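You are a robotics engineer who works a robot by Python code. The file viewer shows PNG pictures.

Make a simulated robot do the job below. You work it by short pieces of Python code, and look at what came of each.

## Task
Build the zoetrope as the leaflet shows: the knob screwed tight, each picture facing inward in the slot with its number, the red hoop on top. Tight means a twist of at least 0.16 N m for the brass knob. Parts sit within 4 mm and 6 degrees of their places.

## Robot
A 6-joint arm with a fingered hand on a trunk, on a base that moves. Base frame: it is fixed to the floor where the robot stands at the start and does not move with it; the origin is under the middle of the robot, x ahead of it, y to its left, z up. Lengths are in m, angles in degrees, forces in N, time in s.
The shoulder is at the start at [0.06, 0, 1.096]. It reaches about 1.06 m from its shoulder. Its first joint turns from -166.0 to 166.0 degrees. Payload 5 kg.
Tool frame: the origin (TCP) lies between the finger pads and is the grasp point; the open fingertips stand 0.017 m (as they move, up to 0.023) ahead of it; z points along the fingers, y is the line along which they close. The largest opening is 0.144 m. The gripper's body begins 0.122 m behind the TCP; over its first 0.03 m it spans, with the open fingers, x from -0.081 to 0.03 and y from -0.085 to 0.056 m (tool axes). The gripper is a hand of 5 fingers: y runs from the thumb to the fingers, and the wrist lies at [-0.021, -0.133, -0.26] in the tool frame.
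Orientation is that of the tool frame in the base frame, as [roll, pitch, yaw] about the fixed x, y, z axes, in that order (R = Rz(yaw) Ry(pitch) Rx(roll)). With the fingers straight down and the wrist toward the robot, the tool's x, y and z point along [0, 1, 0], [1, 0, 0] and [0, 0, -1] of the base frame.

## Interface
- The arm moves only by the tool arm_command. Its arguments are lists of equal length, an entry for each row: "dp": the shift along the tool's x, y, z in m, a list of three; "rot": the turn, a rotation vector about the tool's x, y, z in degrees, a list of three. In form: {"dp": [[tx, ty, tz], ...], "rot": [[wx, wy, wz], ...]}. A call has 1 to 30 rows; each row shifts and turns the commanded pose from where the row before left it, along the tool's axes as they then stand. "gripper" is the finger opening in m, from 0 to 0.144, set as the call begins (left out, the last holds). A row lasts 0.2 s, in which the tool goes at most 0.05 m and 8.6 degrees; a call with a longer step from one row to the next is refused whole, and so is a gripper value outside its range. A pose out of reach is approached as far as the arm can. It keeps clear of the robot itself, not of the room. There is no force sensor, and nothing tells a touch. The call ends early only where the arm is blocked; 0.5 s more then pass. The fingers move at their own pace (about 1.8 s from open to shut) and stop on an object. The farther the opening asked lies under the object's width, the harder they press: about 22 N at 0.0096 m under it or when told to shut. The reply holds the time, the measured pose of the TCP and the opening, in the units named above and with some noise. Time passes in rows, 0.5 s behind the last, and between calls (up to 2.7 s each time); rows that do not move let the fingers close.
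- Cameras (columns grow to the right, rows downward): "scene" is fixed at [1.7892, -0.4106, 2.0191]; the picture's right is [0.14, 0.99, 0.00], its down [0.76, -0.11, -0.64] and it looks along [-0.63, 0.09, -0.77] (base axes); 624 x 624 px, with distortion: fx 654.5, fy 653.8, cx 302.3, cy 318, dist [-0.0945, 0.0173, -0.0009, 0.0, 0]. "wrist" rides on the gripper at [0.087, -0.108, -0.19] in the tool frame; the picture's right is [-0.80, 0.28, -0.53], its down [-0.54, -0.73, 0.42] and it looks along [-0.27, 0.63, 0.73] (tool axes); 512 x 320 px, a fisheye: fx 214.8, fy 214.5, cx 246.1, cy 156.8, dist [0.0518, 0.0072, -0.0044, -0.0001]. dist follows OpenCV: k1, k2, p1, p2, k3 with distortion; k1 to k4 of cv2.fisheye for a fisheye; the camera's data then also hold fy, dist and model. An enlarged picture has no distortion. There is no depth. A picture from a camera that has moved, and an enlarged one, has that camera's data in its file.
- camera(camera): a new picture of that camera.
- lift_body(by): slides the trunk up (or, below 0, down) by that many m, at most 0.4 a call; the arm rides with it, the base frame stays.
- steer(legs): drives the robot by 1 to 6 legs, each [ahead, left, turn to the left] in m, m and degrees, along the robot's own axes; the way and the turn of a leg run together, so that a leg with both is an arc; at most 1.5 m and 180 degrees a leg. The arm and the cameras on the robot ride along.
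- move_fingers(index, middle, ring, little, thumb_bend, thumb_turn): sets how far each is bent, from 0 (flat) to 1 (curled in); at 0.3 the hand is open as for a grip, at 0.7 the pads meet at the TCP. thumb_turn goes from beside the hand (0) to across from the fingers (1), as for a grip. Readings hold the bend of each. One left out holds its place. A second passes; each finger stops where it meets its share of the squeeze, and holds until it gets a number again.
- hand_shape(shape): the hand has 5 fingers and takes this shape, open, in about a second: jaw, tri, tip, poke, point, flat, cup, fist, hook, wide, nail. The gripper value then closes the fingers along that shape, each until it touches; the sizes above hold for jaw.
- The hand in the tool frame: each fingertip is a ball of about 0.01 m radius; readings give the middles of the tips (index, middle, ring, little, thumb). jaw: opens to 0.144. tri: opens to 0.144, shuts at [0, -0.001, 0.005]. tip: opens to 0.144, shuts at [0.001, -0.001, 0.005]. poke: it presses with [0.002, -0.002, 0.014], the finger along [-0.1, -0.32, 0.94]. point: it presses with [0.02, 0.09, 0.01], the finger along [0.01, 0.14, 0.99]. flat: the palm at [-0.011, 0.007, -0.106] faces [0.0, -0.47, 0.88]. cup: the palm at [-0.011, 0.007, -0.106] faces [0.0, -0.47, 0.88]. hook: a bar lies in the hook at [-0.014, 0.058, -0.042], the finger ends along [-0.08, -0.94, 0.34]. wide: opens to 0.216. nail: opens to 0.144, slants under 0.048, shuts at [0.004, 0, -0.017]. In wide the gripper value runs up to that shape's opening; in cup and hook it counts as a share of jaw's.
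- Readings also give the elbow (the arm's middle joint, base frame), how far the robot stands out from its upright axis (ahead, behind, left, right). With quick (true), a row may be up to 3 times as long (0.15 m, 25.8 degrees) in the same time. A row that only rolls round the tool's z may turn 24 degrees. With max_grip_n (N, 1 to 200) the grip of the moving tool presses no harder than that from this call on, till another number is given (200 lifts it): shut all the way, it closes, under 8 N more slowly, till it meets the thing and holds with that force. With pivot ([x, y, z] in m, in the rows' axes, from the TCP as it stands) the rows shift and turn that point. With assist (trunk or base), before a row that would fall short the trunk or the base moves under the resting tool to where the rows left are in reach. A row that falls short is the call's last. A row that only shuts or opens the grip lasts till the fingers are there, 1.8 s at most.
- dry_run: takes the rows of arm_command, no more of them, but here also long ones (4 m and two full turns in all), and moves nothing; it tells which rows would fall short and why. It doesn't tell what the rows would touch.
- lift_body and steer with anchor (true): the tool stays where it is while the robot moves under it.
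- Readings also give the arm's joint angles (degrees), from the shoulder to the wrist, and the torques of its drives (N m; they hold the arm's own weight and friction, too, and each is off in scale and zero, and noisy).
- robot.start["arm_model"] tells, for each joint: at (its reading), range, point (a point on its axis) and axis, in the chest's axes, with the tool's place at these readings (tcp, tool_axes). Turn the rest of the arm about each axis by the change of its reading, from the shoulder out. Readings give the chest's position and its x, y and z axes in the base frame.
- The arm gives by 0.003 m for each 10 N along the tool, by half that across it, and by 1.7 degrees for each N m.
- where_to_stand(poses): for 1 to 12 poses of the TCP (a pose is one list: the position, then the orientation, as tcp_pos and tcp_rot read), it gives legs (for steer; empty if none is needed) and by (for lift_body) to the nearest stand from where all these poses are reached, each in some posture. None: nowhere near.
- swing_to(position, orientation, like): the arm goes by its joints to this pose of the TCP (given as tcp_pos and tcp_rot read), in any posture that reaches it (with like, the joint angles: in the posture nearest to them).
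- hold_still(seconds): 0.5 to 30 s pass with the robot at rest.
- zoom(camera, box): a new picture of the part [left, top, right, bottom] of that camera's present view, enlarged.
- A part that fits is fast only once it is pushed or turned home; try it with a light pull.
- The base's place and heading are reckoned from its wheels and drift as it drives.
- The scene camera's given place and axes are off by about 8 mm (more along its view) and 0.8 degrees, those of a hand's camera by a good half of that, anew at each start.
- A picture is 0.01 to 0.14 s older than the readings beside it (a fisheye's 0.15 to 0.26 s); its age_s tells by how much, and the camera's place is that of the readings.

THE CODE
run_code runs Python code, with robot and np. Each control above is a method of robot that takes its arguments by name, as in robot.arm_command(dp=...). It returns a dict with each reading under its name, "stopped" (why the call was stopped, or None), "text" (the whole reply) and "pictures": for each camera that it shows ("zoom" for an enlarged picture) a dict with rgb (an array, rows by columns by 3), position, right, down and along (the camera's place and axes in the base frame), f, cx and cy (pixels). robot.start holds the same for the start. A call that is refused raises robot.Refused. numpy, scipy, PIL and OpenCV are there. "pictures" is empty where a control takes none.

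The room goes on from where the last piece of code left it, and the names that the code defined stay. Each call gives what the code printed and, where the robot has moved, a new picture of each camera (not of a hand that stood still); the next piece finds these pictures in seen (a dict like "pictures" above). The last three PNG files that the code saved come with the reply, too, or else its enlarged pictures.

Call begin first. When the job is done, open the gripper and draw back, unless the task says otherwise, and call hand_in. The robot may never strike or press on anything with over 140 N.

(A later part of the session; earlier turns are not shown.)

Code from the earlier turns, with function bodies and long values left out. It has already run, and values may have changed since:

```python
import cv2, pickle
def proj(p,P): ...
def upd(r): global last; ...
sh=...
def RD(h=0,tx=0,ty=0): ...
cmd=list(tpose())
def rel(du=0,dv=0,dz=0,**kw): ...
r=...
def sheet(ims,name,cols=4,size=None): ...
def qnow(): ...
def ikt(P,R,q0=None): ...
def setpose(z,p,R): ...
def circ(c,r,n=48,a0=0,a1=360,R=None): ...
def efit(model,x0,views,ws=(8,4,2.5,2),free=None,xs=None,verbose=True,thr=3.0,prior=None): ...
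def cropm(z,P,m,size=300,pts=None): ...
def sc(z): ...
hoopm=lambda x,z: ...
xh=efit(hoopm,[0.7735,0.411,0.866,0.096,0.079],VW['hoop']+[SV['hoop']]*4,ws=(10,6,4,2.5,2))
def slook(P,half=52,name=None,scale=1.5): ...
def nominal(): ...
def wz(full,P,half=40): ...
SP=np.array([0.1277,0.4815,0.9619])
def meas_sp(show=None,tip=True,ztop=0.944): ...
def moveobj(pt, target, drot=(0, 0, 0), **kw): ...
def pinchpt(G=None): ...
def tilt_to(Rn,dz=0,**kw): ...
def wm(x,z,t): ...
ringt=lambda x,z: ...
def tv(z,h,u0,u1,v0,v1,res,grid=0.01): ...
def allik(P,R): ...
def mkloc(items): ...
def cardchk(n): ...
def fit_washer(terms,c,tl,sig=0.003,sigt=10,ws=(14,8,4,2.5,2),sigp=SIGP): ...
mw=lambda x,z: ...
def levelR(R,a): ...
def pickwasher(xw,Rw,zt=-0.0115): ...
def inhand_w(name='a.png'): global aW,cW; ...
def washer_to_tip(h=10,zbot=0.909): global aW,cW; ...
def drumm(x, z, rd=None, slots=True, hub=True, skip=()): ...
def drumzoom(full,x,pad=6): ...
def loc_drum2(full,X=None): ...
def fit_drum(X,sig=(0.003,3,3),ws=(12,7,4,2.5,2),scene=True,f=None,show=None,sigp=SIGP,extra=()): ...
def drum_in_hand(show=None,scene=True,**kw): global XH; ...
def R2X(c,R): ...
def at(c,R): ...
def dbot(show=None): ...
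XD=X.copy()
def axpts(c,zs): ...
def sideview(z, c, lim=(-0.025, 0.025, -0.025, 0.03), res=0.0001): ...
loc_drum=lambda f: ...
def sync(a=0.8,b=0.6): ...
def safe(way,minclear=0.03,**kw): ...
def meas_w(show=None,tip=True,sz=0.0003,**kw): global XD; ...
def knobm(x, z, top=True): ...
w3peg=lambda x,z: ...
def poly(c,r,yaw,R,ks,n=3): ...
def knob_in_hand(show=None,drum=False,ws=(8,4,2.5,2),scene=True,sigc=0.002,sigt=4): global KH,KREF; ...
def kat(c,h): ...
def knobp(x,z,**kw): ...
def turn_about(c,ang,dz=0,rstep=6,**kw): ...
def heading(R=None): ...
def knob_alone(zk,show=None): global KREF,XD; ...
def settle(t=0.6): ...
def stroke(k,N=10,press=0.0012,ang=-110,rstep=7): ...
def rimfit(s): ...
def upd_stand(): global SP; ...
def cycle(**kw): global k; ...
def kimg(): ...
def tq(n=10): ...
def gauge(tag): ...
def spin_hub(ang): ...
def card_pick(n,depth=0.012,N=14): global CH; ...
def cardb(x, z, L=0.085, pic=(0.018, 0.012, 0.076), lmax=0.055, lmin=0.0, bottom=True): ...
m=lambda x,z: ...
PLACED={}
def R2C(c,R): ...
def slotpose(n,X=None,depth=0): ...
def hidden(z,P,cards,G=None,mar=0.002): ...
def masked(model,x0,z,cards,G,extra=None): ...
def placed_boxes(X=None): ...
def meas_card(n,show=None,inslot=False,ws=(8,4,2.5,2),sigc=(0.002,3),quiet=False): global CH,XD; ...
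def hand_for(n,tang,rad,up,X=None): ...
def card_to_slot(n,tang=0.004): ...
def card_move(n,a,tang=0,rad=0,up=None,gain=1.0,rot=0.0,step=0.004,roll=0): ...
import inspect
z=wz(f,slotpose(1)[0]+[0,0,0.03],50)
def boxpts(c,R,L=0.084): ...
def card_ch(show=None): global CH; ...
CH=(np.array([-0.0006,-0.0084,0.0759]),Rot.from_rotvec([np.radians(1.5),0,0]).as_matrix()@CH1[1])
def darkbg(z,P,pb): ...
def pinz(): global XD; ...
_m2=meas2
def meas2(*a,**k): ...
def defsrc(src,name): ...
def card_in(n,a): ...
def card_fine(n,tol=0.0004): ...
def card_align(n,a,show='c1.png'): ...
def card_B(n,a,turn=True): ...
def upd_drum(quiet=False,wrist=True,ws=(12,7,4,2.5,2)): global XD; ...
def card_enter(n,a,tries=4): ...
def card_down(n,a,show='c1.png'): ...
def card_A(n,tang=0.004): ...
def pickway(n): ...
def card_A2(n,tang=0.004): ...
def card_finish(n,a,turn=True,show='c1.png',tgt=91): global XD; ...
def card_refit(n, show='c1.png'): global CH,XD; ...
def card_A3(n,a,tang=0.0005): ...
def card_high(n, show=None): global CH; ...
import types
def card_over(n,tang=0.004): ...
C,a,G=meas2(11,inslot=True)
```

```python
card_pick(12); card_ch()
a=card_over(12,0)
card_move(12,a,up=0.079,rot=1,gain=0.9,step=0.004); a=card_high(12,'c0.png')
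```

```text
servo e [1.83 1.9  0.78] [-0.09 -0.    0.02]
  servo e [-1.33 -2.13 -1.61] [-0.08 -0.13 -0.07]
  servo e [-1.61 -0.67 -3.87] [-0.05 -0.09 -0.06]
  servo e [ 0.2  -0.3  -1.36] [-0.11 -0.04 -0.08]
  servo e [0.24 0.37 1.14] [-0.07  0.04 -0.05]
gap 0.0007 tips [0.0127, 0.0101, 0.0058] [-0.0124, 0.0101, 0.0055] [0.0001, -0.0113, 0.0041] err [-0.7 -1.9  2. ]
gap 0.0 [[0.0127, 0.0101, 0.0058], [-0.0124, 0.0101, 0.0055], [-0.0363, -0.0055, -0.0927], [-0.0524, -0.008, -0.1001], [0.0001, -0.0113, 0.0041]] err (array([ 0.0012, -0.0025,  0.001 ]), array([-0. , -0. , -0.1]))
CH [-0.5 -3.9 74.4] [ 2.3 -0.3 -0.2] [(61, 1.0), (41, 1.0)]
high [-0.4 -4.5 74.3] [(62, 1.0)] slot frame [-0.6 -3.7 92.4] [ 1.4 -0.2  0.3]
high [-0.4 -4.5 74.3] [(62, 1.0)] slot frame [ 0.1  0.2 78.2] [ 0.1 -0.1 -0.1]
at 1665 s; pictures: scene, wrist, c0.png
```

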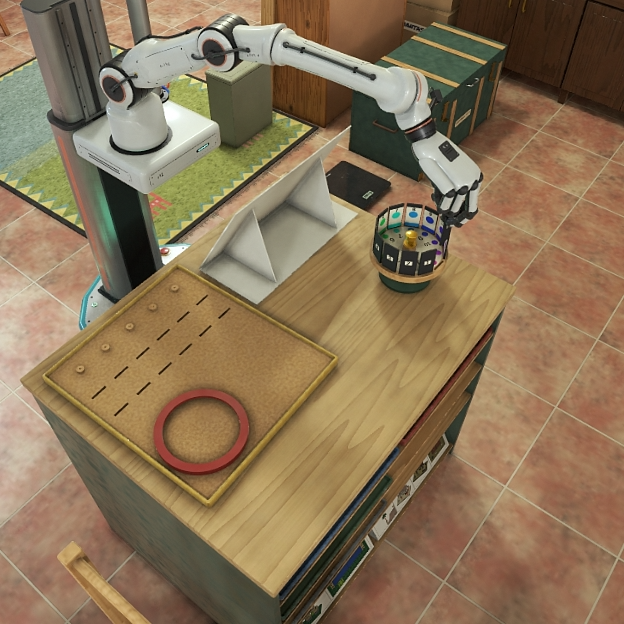

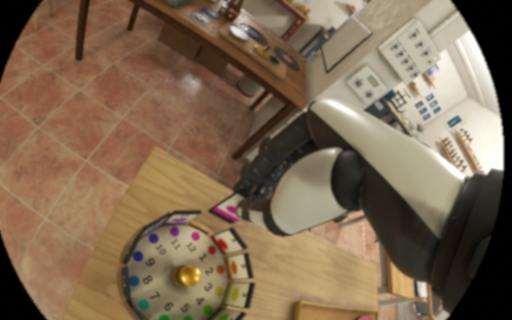

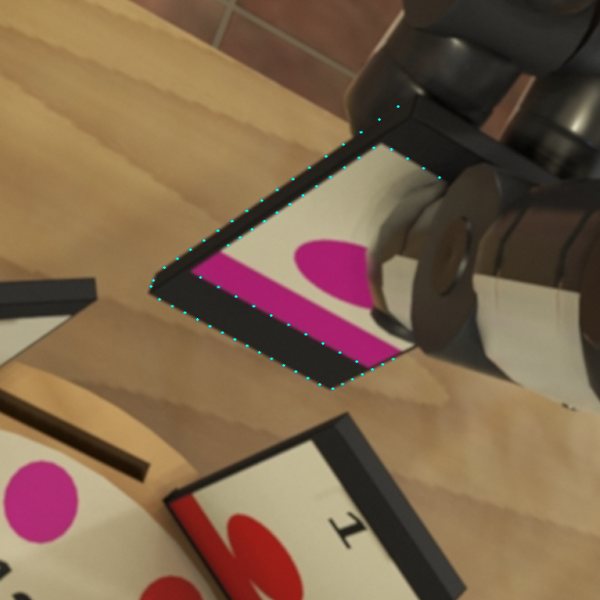

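```python
card_move(12,a,up=0.055,rot=0.5,gain=0.6,step=0.004); a=card_high(12)
card_move(12,a,up=0.032,rot=0.5,gain=0.7,step=0.005)
card_refit(12); C,a,G=meas2(12,free=True)
try: a,ok=card_A3(12,a,tang=0)
except RuntimeError as e: print(e, CH[0])
```

```text
high [-0.3 -4.5 74.3] [(61, 1.0)] slot frame [ 1.6  0.4 55.7] [ 0.1 -0.1 -0.2]
refit [ 0.5 -4.1 74.1] [(61, 1.0), (11, 1.0)] [72, 71, 70, 68, 67, 64, 38, 37, 21]
card12: tang -0.84 rad -0.23 up 33.00 | yaw 0.2 lean 0.6 roll 0.9 | drum 59.19 tilt -0.2 0.1 dCH [ 0.1 -0.1 -0.3] [(54, 1.0), (12, 1.0)] [0.54, 0.99, 0.84] dz 0.2
refit [ 0.6 -4.2 73.9] [(60, 1.0), (12, 1.0)] [70, 67, 66, 66, 64, 62, -13, -13, -26]
card12: tang 0.63 rad -1.07 up 22.59 | yaw -0.2 lean -0.3 roll 0.1 | drum 59.16 tilt -0.2 0.1 dCH [-0.  -0.1 -0.2] [(61, 1.0), (11, 1.0)] [0.52, 0.97, 0.86] dz -0.4
card12: tang -0.86 rad -0.23 up 14.73 | yaw -0.2 lean -0.3 roll 0.2 | drum 59.17 tilt -0.2 0.0 dCH [-0.2  0.1  0.3] [(49, 1.0), (11, 0.91)] [0.53, 0.99, 0.84] dz -0.5
Traceback (most recent call last):
  File "code142", line 4, in <module>
    try: a,ok=card_A3(12,a,tang=0)
              ~~~~~~~^^^^^^^^^^^^^
  File "code134", line 8, in card_A3
    card_move(n,a,up=up,gain=0.7,rot=0.5,step=0.002); C,a,G=meas2(n,quiet=True); C,a,G=meas2(n); guard()
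                                                            ~~~~~^^^^^^^^^^^^^^
  File "code117", line 8, in meas2
    def meas2(*a,**k): pinz(); return _m2(*a,**k)
                                      ~~~^^^^^^^^
  File "code99", line 28, in m
    P,Tn=model(x,v); return P[k],Tn[k]
                            ~^^^
IndexError: boolean index did not match indexed array along axis 0; size of axis is 48 but size of corresponding boolean axis is 65
at 1674 s; pictures: scene, wrist, c1.png
```

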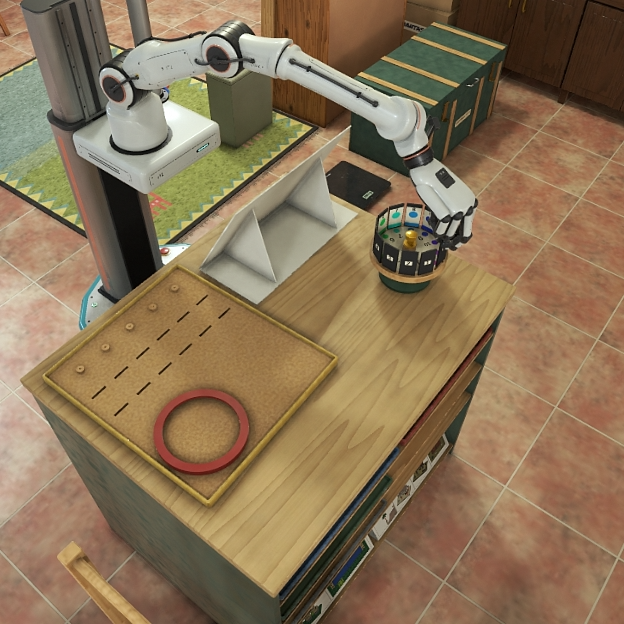

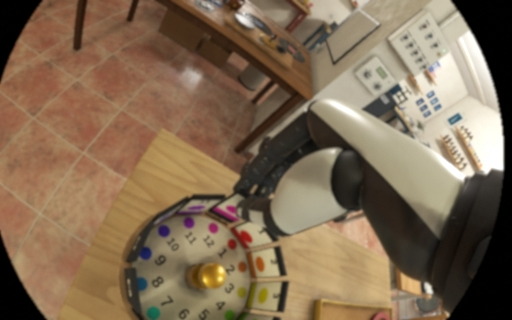

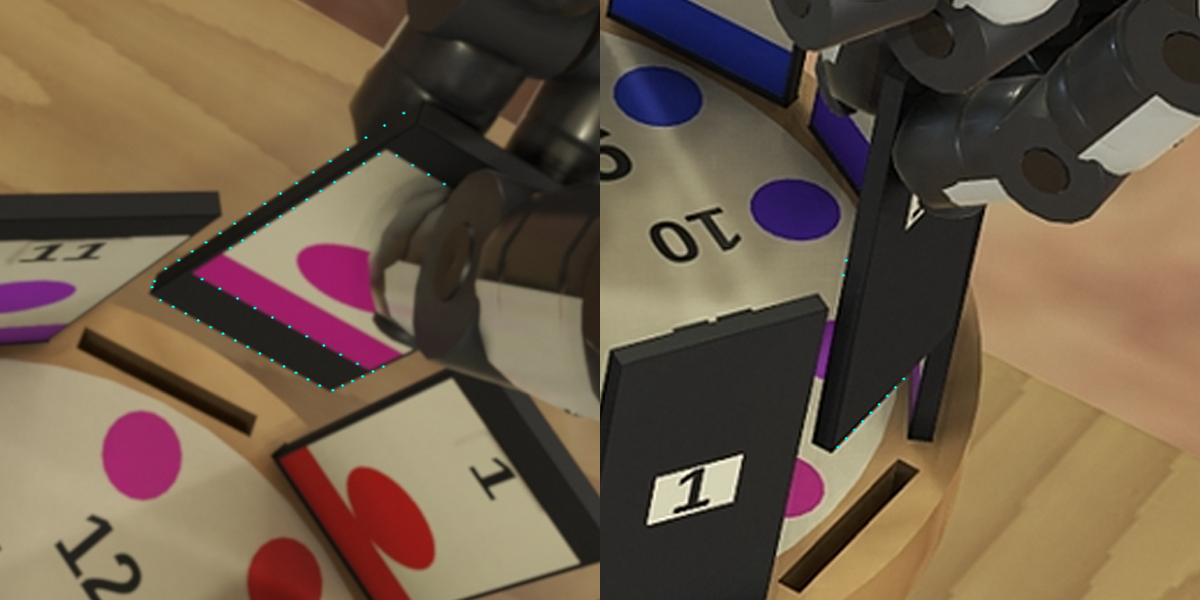

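```python
src=inspect.getsource(_m2)
src=src.replace("tc=[t for t in tc if len(t[1](x,t[0])[0])>0]","tc0=tc; tc=[t for t in tc if len(t[1](x,t[0])[0])>1]")
src=src.replace("((tc[0],td[0],adj(z,x[:6])),(tc[-1],td[2],s))","((tc0[0],td[0],adj(z,x[:6])),(tc0[1],td[2],s))")
src=src.replace("([0.0003]*3+[0.3]*3)","([0.0003,0.0003,0.00005]+[0.3]*3)")
defsrc(src,'m2b')
print(CH[0])
C,a,G=meas2(12); C,a,G=meas2(12,show='c1.png')
```

```text
[ 0.0004 -0.0042  0.0741]
card12: tang -0.59 rad 1.09 up 10.17 | yaw -0.2 lean -0.0 roll -0.2 | drum 59.19 tilt -0.3 -0.0 dCH [-0.  0. -0.] [(34, 1.0), (51, 0.49)] [0.99, 0.84] dz -0.3
card12: tang -0.22 rad 1.05 up 10.21 | yaw -0.4 lean -0.1 roll -0.4 | drum 59.20 tilt -0.3 -0.0 dCH [-0.4 -0.  -0. ] [(34, 1.0), (50, 0.48)] [0.97, 0.82] dz -0.3
at 1675 s; pictures: scene, wrist, c1.png
```

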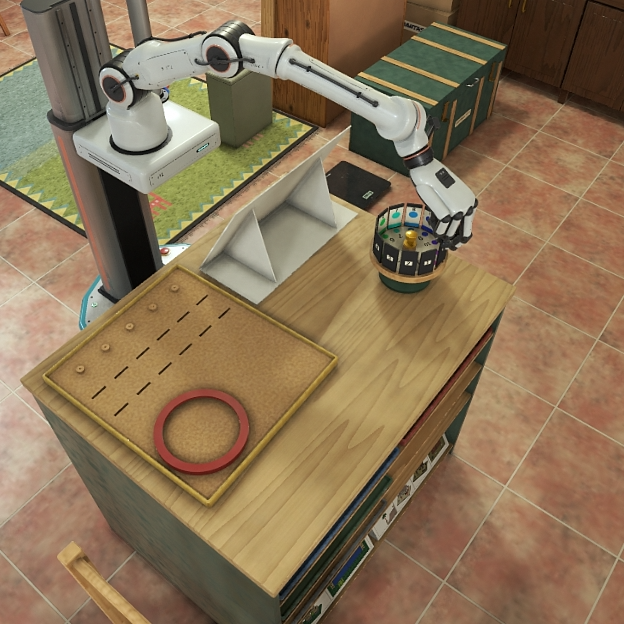

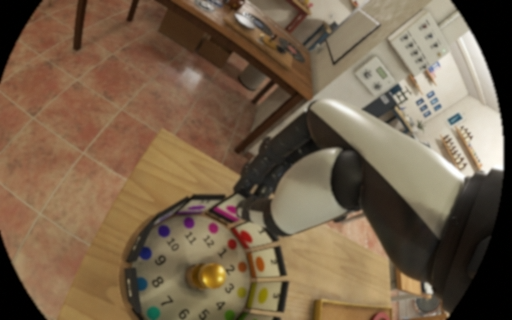

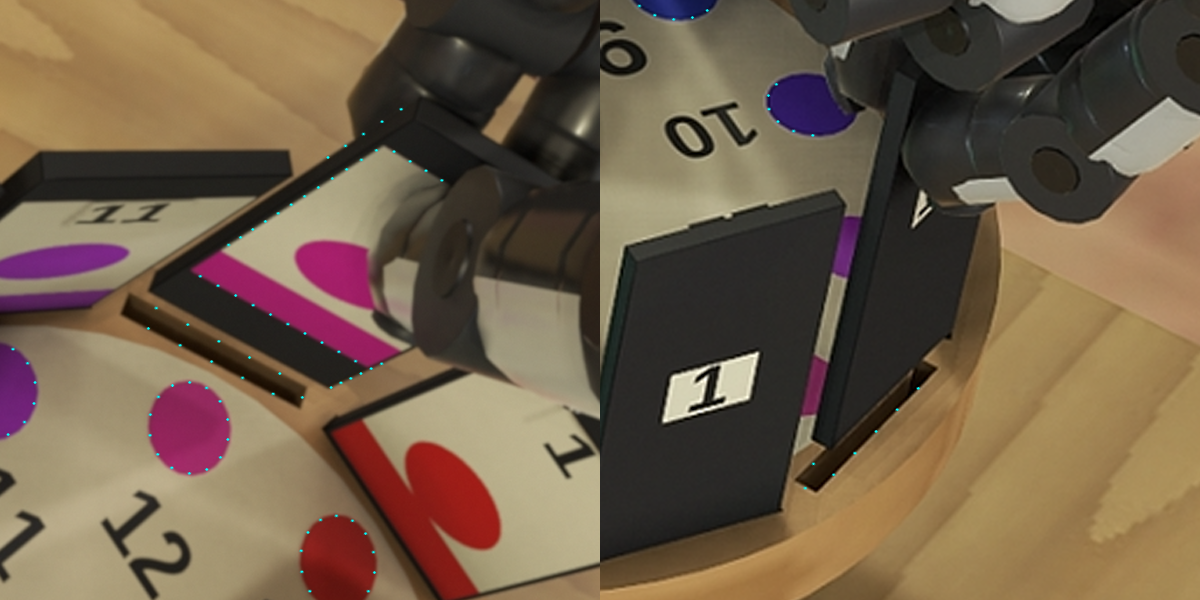

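```python
hidden.__defaults__=(None,0.0006)
defsrc(inspect.getsource(darkbg).replace("lo=np.array([-0.0205,-0.0035,0.0]); hi=np.array([0.0205,0.0035,LC+0.0015])","lo=np.array([-0.0197,-0.0027,0.0]); hi=np.array([0.0197,0.0027,LC+0.0008])"),'dbg')
C,a,G=meas2(12); C,a,G=meas2(12)
for up in (0.006,0.003):
    card_move(12,a,up=up,gain=0.7,rot=0.5,step=0.002); C,a,G=meas2(12,quiet=True); C,a,G=meas2(12)
a,ok=card_enter(12,a,tries=2); print(ok,CH[0])
```

```text
card12: tang -0.16 rad 1.06 up 10.18 | yaw -0.5 lean -0.2 roll -0.4 | drum 59.22 tilt -0.2 -0.2 dCH [-0. -0.  0.] [(38, 1.0), (16, 1.0)] [0.47, 0.97, 0.83] dz -0.5
card12: tang -0.15 rad 1.06 up 10.21 | yaw -0.5 lean -0.2 roll -0.4 | drum 59.21 tilt -0.2 -0.2 dCH [-0.  0.  0.] [(38, 1.0), (16, 1.0)] [0.49, 0.97, 0.86] dz -0.5
card12: tang 0.20 rad 0.40 up 5.94 | yaw 0.1 lean 0.2 roll -0.0 | drum 59.23 tilt -0.2 -0.2 dCH [0. 0. 0.] [(44, 1.0), (16, 1.0)] [0.41, 0.95, 0.89] dz -0.5
card12: tang 0.11 rad 0.78 up 3.02 | yaw 0.1 lean 0.2 roll -0.0 | drum 59.21 tilt -0.2 -0.2 dCH [-0.  0.  0.] [(44, 1.0), (15, 1.0)] [0.47, 0.96, 0.84] dz -0.6
card12: tang -0.52 rad 0.35 up 2.65 | yaw 0.1 lean 0.2 roll -0.0 | drum 59.20 tilt -0.2 -0.1 dCH [-0. -0.  0.] [(44, 1.0), (15, 1.0)] [0.45, 0.96, 0.86] dz -0.9
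card12: tang -0.18 rad 0.08 up 1.39 | yaw 0.2 lean 0.2 roll 0.0 | drum 59.17 tilt -0.2 -0.2 dCH [ 0. -0.  0.] [(44, 1.0), (15, 1.0)] [0.4, 0.96, 0.84] dz -0.7
card12: tang 0.43 rad -0.22 up -1.95 | yaw 0.2 lean 0.4 roll 0.1 | drum 59.00 tilt -0.1 -0.1 dCH [0.3 0.3 0. ] [(44, 1.0), (42, 0.43)] [0.96, 0.88] dz -0.6
True [-0.     -0.0042  0.0741]
at 1684 s; pictures: scene, wrist, c1.png
```

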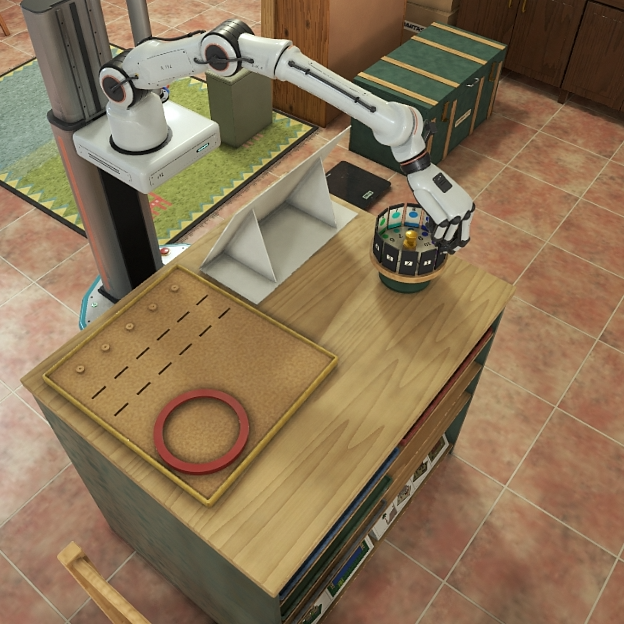

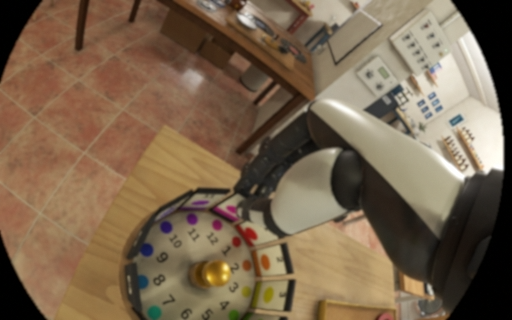

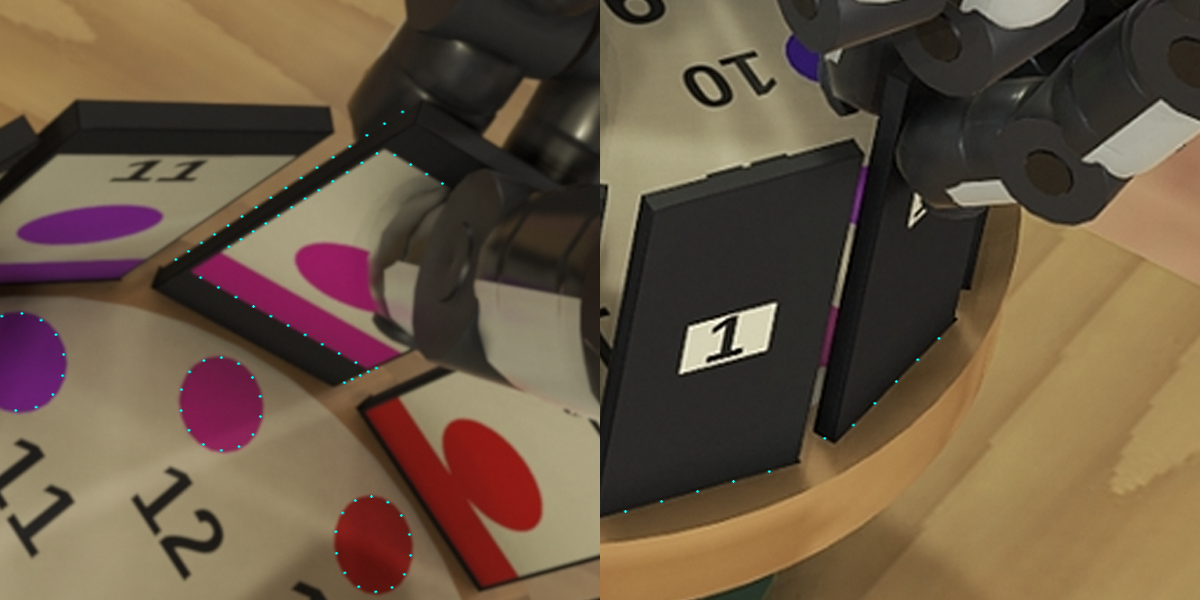

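```python
card_B(12,a,turn=False)
```

```text
card12: tang -0.04 rad -0.00 up -5.86 | yaw -0.6 lean -0.3 roll 0.1 | drum 59.26 tilt -0.1 -0.1 dCH [-0.1 -0.   0. ] [(43, 1.0), (15, 1.0)] [0.38, 0.95, 0.96] dz 0.2
card12: tang -0.20 rad -0.03 up -7.55 | yaw 0.1 lean -0.2 roll 0.3 | drum 59.26 tilt -0.2 -0.1 dCH [-0.  0.  0.] [(43, 1.0), (15, 1.0)] [0.41, 0.96, 0.91] dz -1.2
card12: tang 0.11 rad -0.61 up -12.72 | yaw 0.1 lean 0.1 roll -0.2 | drum 58.94 tilt -0.2 -0.1 dCH [0.3 0.  0. ] [(31, 1.0), (42, 0.36)] [0.96, 0.91] dz -0.8
card12: tang 0.09 rad -0.59 up -12.77 | yaw 0.2 lean 0.1 roll -0.2 | drum 58.92 tilt -0.2 -0.1 dCH [0.3 0.1 0. ] [(31, 1.0), (42, 0.33)] [0.96, 0.91] dz -0.7
card12: tang 0.23 rad -0.34 up -13.04 | yaw 0.3 lean 0.6 roll -0.1 | drum 59.04 tilt -0.9 -0.2 dCH [0.1 0.  0. ] [(29, 1.0), (16, 1.0)] [0.4, 0.96, 0.87] dz -0.9
card12: tang 0.12 rad -0.40 up -12.80 | yaw 0.2 lean 0.7 roll -0.0 | drum 59.04 tilt -0.9 -0.3 dCH [ 0.1 -0.   0. ] [(29, 1.0), (42, 0.36)] [0.95, 0.86] dz 0.3
card12: tang -0.02 rad -0.70 up -12.83 | yaw 0.0 lean -0.3 roll -0.1 | drum 59.10 tilt -0.6 -0.1 dCH [0.3 0.1 0. ] [(30, 1.0), (42, 0.29)] [0.95, 0.79] dz -0.2
gap 0.0267 tips [0.0117, 0.0229, 0.005] [-0.0127, 0.0238, 0.0061] [0.0001, -0.0248, 0.0042] err [ 0.1 -0.   0.5]
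drum [  0.19  -0.44 -34.67] [59.43 -0.15 -0.08] [(160, 0.97), (99, 0.83)]
at 1697 s; pictures: scene, wrist, c1.png, c2.png
```

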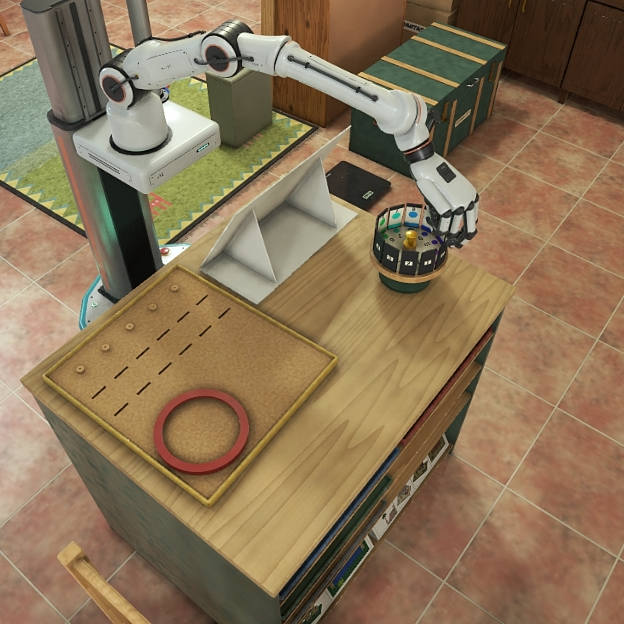

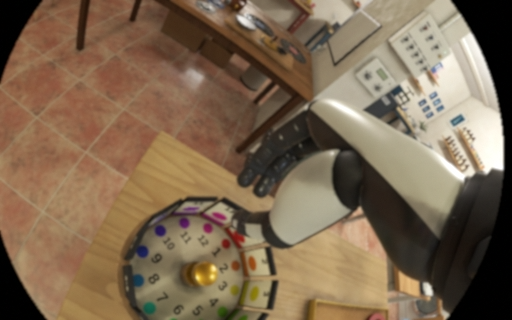

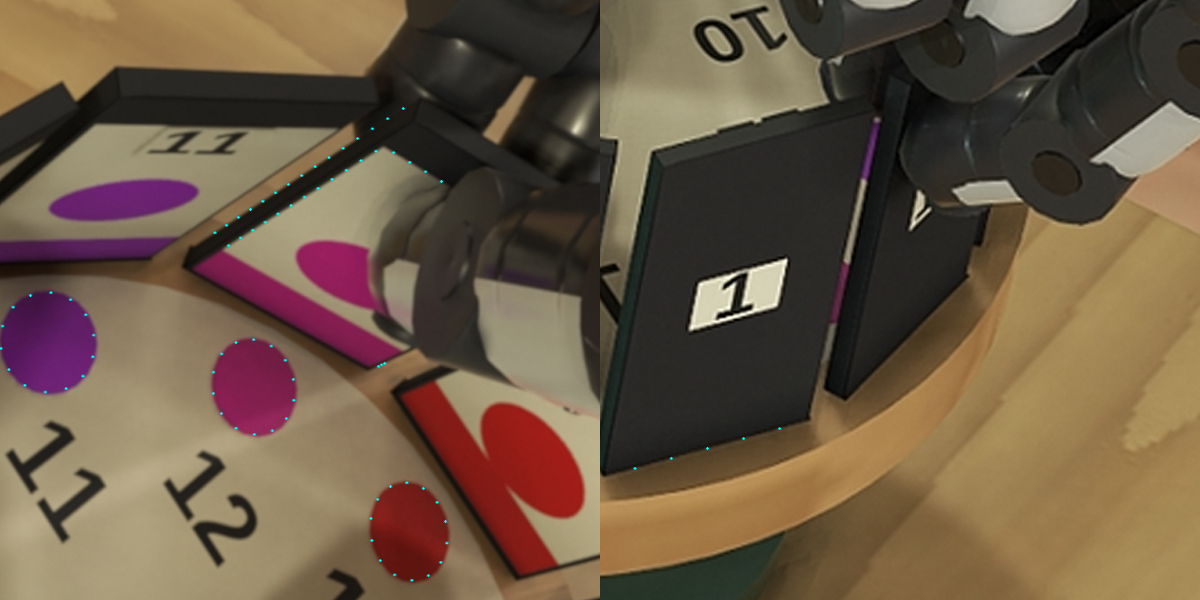

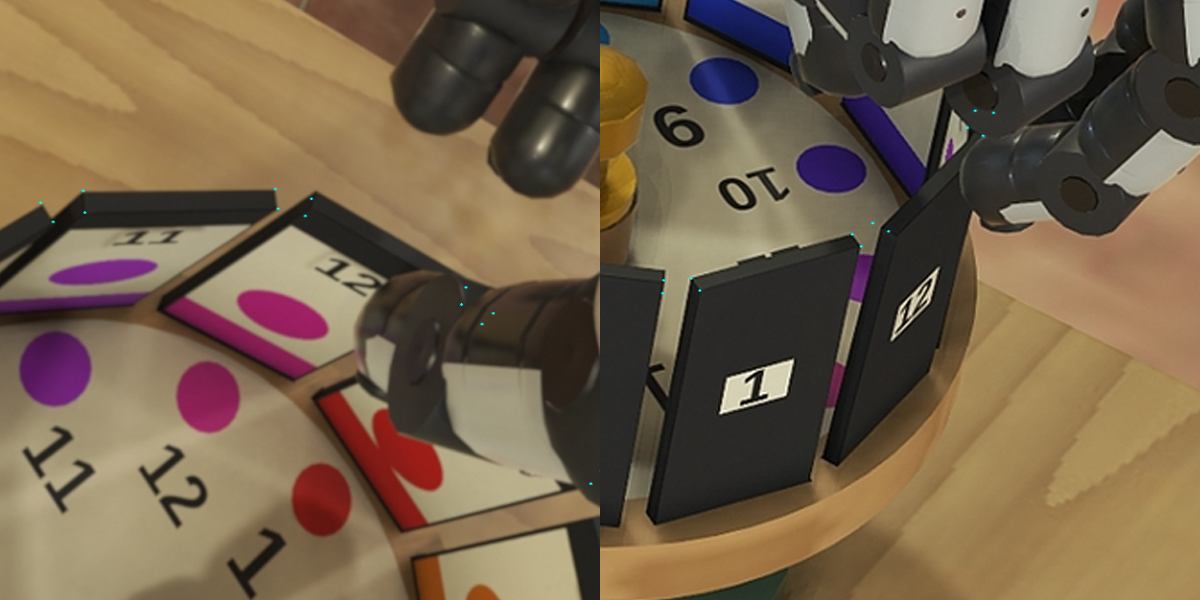

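```python
rel(dz=0.05,step=0.015); settle(2.0)
G=upd_drum(); f=setpose(nominal(),*G); f['tp']=G
zw=setpose(wz(f,XD[:3]+[0,0,0.05],95),*G)
safe([([0.40,0.52,1.085],RD(5))],step=0.03)
settle(1); s=slook(XD[:3]+[0,0,0.035],56)
pts=np.concatenate([boxpts(*slotpose(m,None,0.013))[4:8] for m in PLACED])
sheet([cropm(v,XD[:3]+[0,0,0.05],0.125,900,pts) for v in (zw,s)],'ring.png',2)
k,s2=knob_alone(SP[2]-0.012,'k.png')
print(xh)
```

```text
at [0.1286 0.5676 1.0787] err mm [0.9 0.3 1.6] deg [0.05 0.15 0.27] gap 0.0267
drum [  0.32  -0.58 -34.69] [59.51 -0.27 -0.13] [(163, 1.0), (103, 0.86)]
at [0.4004 0.516  1.0842] err mm [ 0.4 -4.  -0.8] deg [ 0.04  0.71 -0.2 ] gap 0.0267
knob z -12.26 dv 0.14 yaw 9.5 [(74, 0.68)]
[0.7747 0.4135 0.8713 0.0961 0.0788]
at 1706 s; pictures: scene, wrist, ring.png, k.png
```

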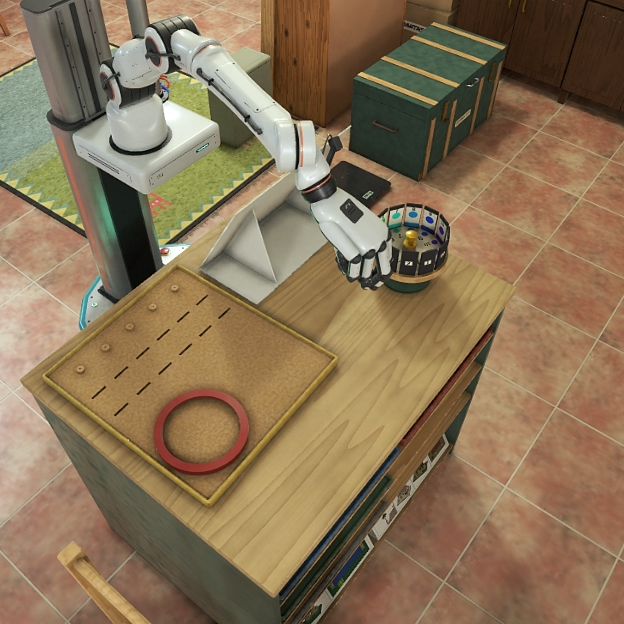

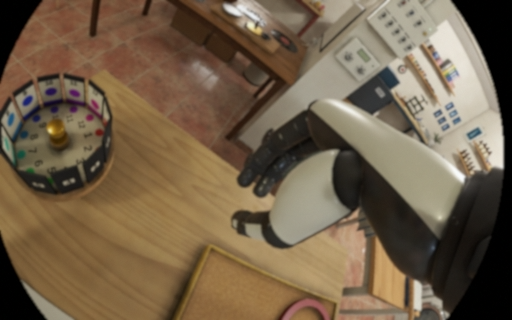

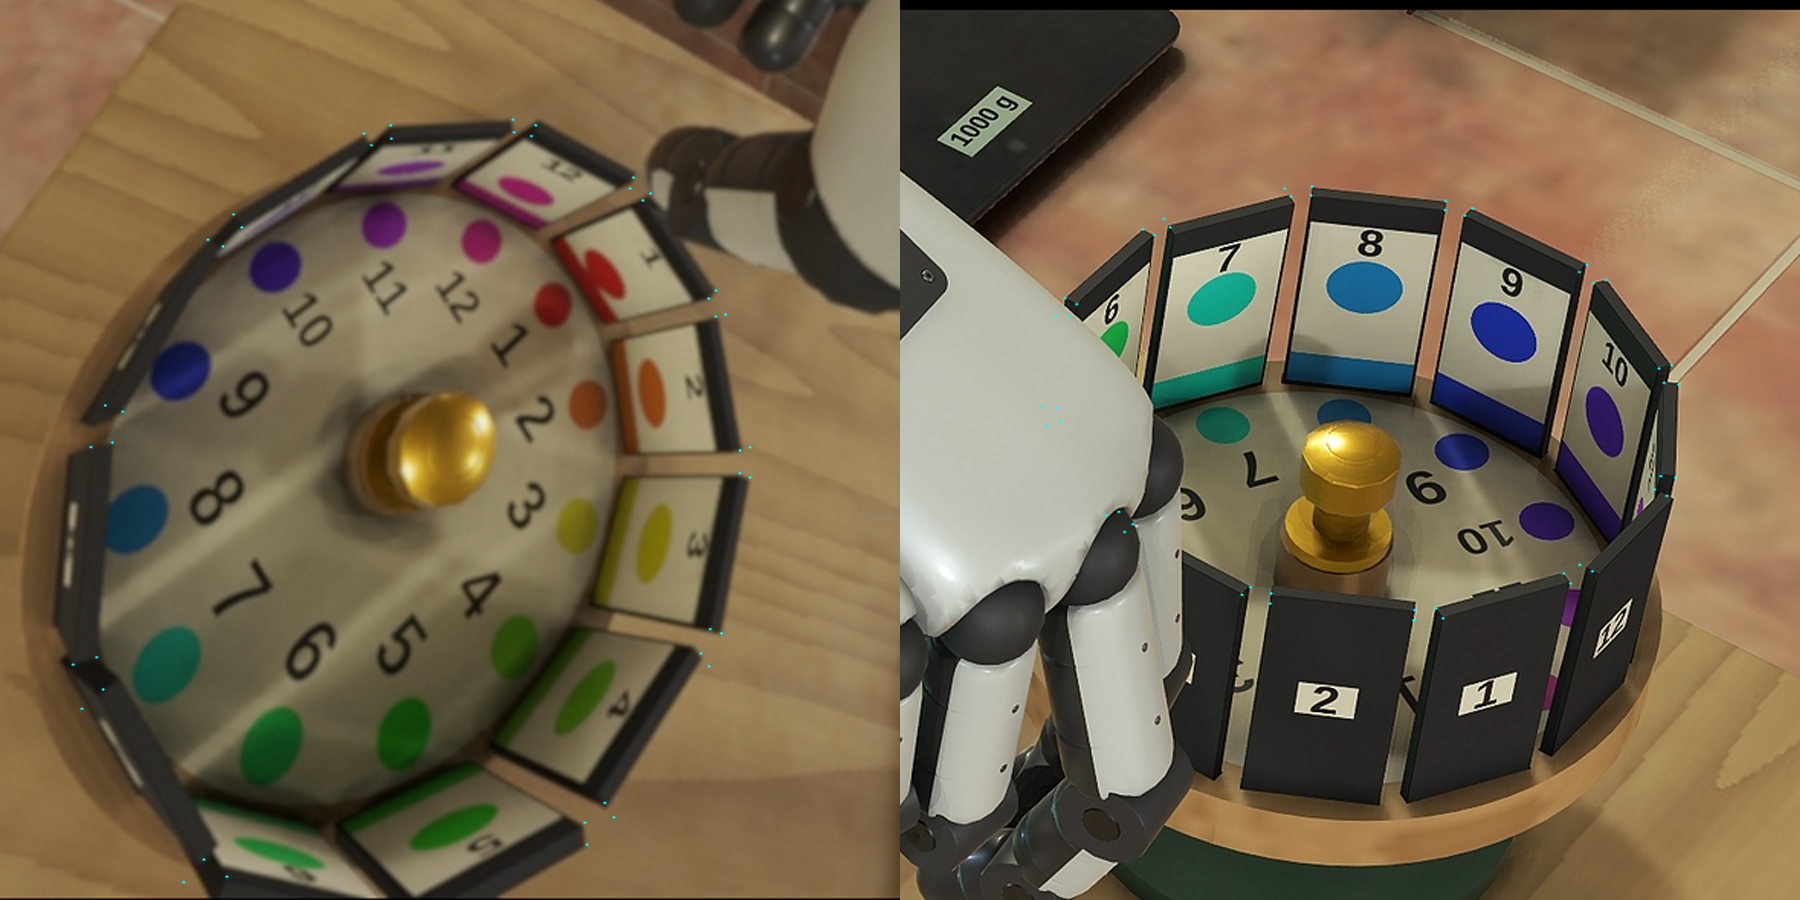

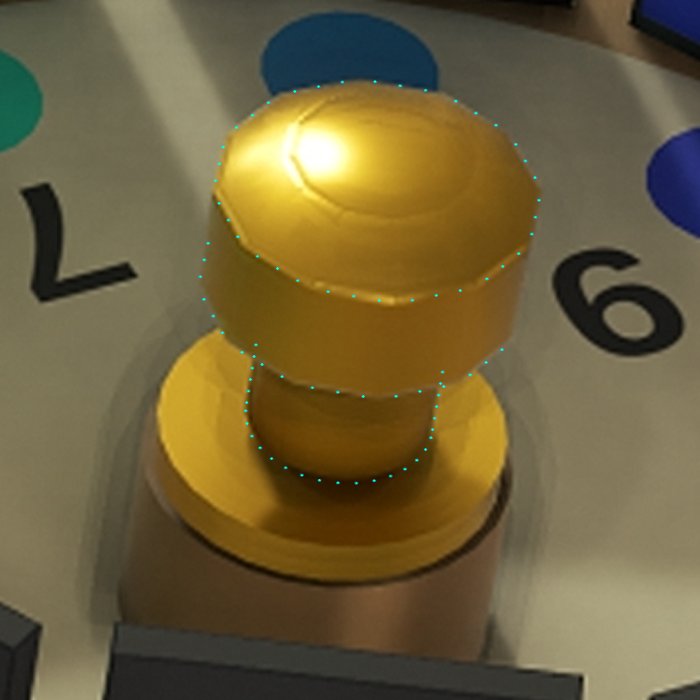

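```python
safe([([0.60,0.46,1.06],RD(0)),([0.80,0.43,1.0],RD(-10))],step=0.03)
r=upd(robot.hand_shape(shape='wide')); print(r['finger_gap'],r['fingertips'])
for g in (0.216,0.2,0.19,0.18):
    r=upd(robot.arm_command(dp=[[0,0,0]]*3,rot=[[0,0,0]]*3,gripper=g)); print(g,r['finger_gap'],r['fingertips'])
settle(0.5); f=nominal(); z=wz(f,xh[:3],85); s=slook(xh[:3],60); sh=slook(cmd[0]+[0,0,0.04],75)
sheet([cropm(z,xh[:3],0.14,800,hoopm(xh,z)[0]),cropm(s,xh[:3],0.14,800,hoopm(xh,s)[0]),cv2.resize(sh['rgb'],(800,800))],'h.png',2)
```

```text
{'clear': np.float64(0.169), 'ikerr': np.float64(0.0265), 'j5': 54, 'q': array([ 42.,  74.,  17.,   3.,  67., -56.])}
Traceback (most recent call last):
  File "code147", line 1, in <module>
    safe([([0.60,0.46,1.06],RD(0)),([0.80,0.43,1.0],RD(-10))],step=0.03)
    ~~~~^^^^^^^^^^^^^^^^^^^^^^^^^^^^^^^^^^^^^^^^^^^^^^^^^^^^^^^^^^^^^^^^
  File "code76", line 6, in safe
    if c['clear']<minclear or c['ikerr']>1e-3: print(c); raise RuntimeError('unsafe')
                                                         ^^^^^^^^^^^^^^^^^^^^^^^^^^^^
RuntimeError: unsafe
at 1706 s; pictures: none, as the robot has not moved
```

```python
q0=qnow()
def zmax(u,v,h):
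    best=None;q=q0
    for zz in np.arange(0.86,1.2,0.01):
        q,e=ikt(np.array([u,v,zz]),RD(h),q0)
        if e<3e-4: best=(round(zz,2),q.round(0))
    return best
for h in (10,0,-15,-30,-45,-60): print(h,'hoop',zmax(xh[0],xh[1],h),'drum',zmax(SP[0],SP[1],h))
```

```text
10 hoop None drum (np.float64(1.19), array([ -9.,  38.,  53., -15.,  61., -18.]))
0 hoop None drum (np.float64(1.19), array([-11.,  37.,  54., -25.,  61.,  -3.]))
-15 hoop (np.float64(1.04), array([ 40.,  71.,  17.,  -2.,  69., -49.])) drum (np.float64(1.19), array([-14.,  39.,  51., -39.,  68.,  16.]))
-30 hoop (np.float64(1.11), array([ 38.,  67.,  14., -15.,  73., -29.])) drum (np.float64(1.19), array([-16.,  44.,  44., -51.,  80.,  29.]))
-45 hoop (np.float64(1.12), array([ 35.,  63.,  20., -26.,  71.,  -8.])) drum (np.float64(1.19), array([-18.,  54.,  27., -63.,  99.,  32.]))
-60 hoop (np.float64(1.1), array([ 32.,  65.,  20., -39.,  74.,  10.])) drum (np.float64(1.12), array([-20.,  67.,  12., -74., 113.,  38.]))
at 1706 s; pictures: none, as the robot has not moved
```

```python
safe([([0.58,0.46,1.07],RD(-15)),([xh[0],xh[1],1.02],RD(-38)),([xh[0],xh[1],0.97],RD(-38))],step=0.03)
r=upd(robot.hand_shape(shape='wide')); print(r['finger_gap'],r['fingertips'])
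for g in (0.18,0.19,0.2,0.216):
    r=upd(robot.arm_command(dp=[[0,0,0]]*3,rot=[[0,0,0]]*3,gripper=g)); print(g,r['finger_gap'],r['fingertips'])
settle(0.5); f=nominal(); z=wz(f,xh[:3],95); s=slook(xh[:3],60); sh=slook(cmd[0]+[0,0,0.04],85)
sheet([cropm(z,xh[:3],0.14,800,hoopm(xh,z)[0]),cropm(s,xh[:3],0.14,800,hoopm(xh,s)[0]),cv2.resize(sh['rgb'],(800,800))],'h.png',2)
```

```text
at [0.777  0.4184 0.9722] err mm [2.3 4.9 2.2] deg [ 0.1 -0.2 -0.1] gap 0.0267
0.2122 [[0.0088, 0.1158, -0.0238], [-0.0166, 0.1125, -0.0196], [-0.0391, 0.1079, -0.0224], [-0.0673, 0.1032, -0.0446], [-0.0013, -0.1171, -0.0198]]
0.18 0.1794 [[0.0087, 0.0988, -0.0075], [-0.0157, 0.1004, -0.006], [-0.0387, 0.1018, -0.0111], [-0.0619, 0.0972, -0.0385], [0.0, -0.1016, -0.0078]]
0.19 0.1898 [[0.0089, 0.1046, -0.0119], [-0.0153, 0.1048, -0.0102], [-0.0393, 0.1052, -0.0161], [-0.0624, 0.101, -0.0425], [0.0002, -0.1069, -0.011]]
0.2 0.1985 [[0.0089, 0.1096, -0.0167], [-0.0161, 0.1105, -0.0147], [-0.0393, 0.1097, -0.0212], [-0.0648, 0.1067, -0.0473], [-0.0003, -0.1114, -0.0171]]
0.216 0.2151 [[0.0094, 0.1174, -0.025], [-0.0162, 0.1179, -0.0244], [-0.038, 0.1184, -0.0282], [-0.066, 0.112, -0.0567], [-0.0003, -0.1185, -0.0227]]
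at 1717 s; pictures: scene, wrist, h.png
```

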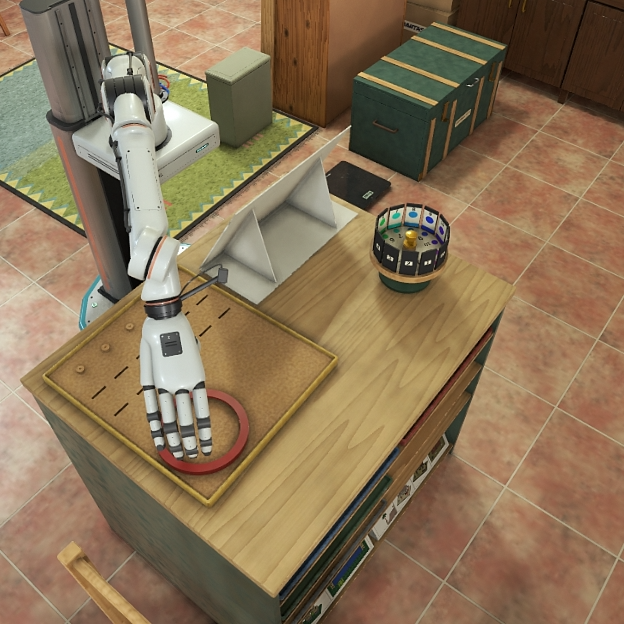

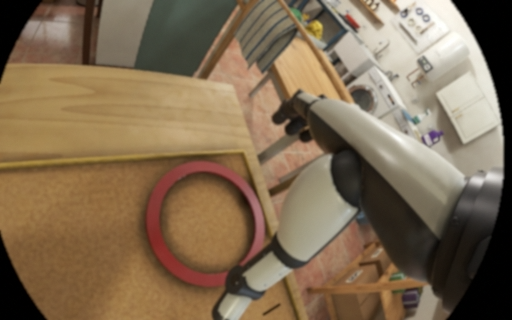

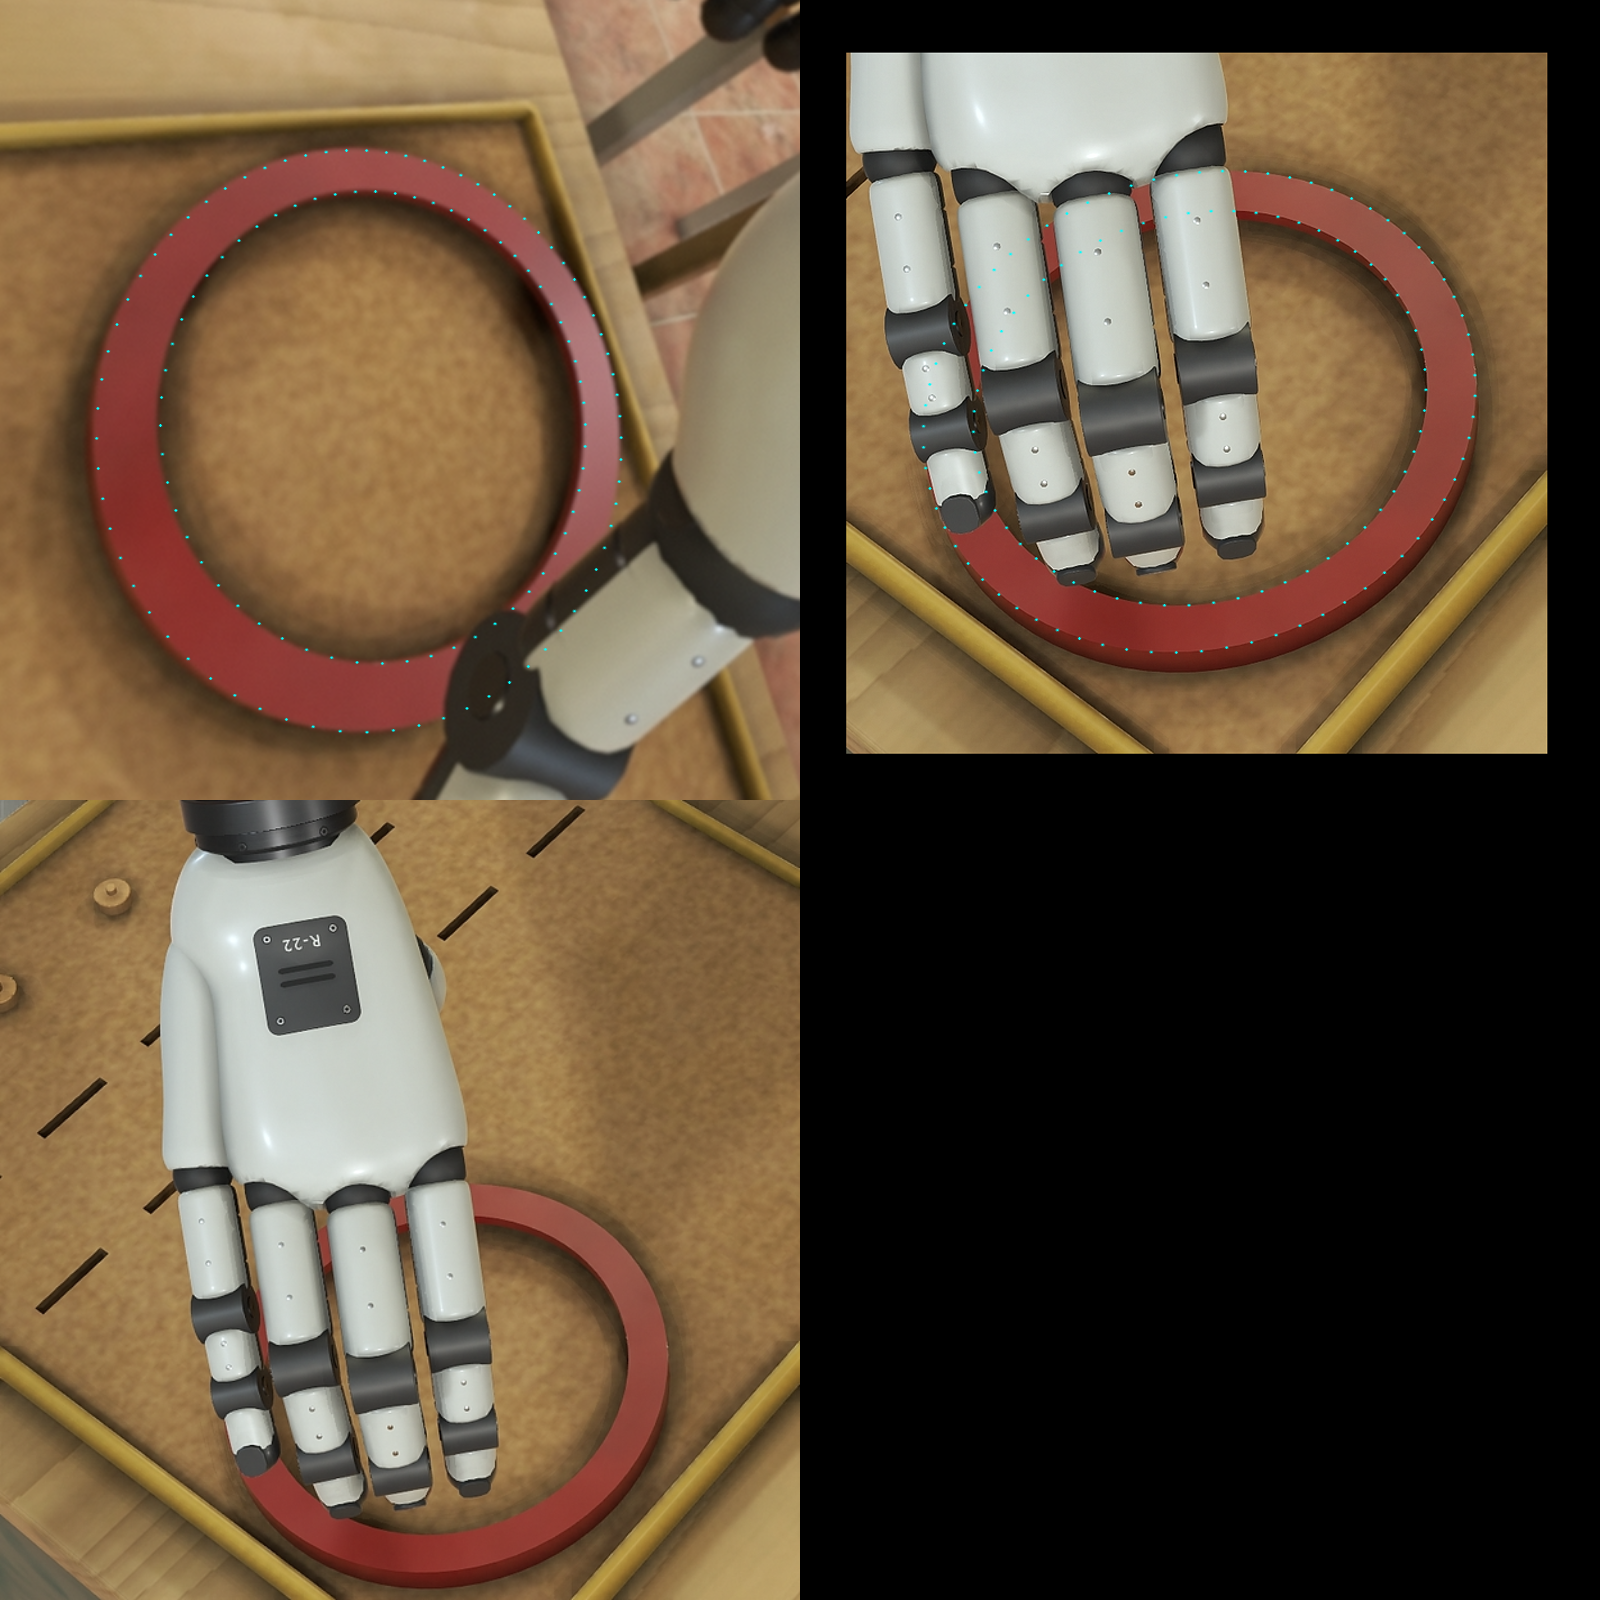

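```python
safe([([0.60,0.44,1.03],RD(-20))],step=0.03); settle(0.5)
s=slook(xh[:3],68); f=nominal(); z=wz(f,xh[:3],70)
x=efit(lambda x,z:hoopm(x,z),xh,[s],free=[0,1,3,4]); print(x)
# rectified top view at the cork's height and at the rim's top
def rect(z,c,half,zz,n=900):
    g=np.linspace(-half,half,n); U,V=np.meshgrid(c[0]+g,c[1]-g); uv=proj(z,np.c_[U.ravel(),V.ravel(),np.full(U.size,zz)]).astype(np.float32)
    return cv2.remap(z['rgb'],uv[:,0].reshape(n,n),uv[:,1].reshape(n,n),cv2.INTER_CUBIC)
im=rect(s,xh,0.15,0.8625)
for d in np.arange(-0.15,0.151,0.01):
    i=int((d+0.15)/0.3*899); im[445:455,i]=(0,255,255); im[i,445:455]=(0,255,255)
az=np.arctan2(*(s['position']-xh[:3])[1::-1]); e=np.array([np.cos(az),np.sin(az),0])
s1=slook(xh[:3]-e*0.085,22); s2=slook(xh[:3]+e*0.09,22)
p1=np.concatenate([circ([xh[0],xh[1],xh[2]-d],xh[4],90)[0] for d in (0,0.005,0.01,0.015)]); p2=np.concatenate([circ([xh[0],xh[1],xh[2]-d],xh[3],90)[0] for d in (0,0.005,0.01,0.015)])
sheet([im,cropm(s1,xh[:3]-e*0.085,0.03,900,p1),cropm(s2,xh[:3]+e*0.09,0.03,900,p2),cv2.resize(z['rgb'],(900,900))],'h.png',2)
```

```text
at [0.598  0.438  1.0297] err mm [-2.  -2.  -0.3] deg [-0.13 -0.06  0.2 ] gap 0.2151
fit [0.7745 0.4135 0.8713 0.096  0.079 ] med|r| 0.16 inl 0.96 n 132
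[0.7745 0.4135 0.8713 0.096  0.079 ]
at 1720 s; pictures: scene, wrist, h.png
```

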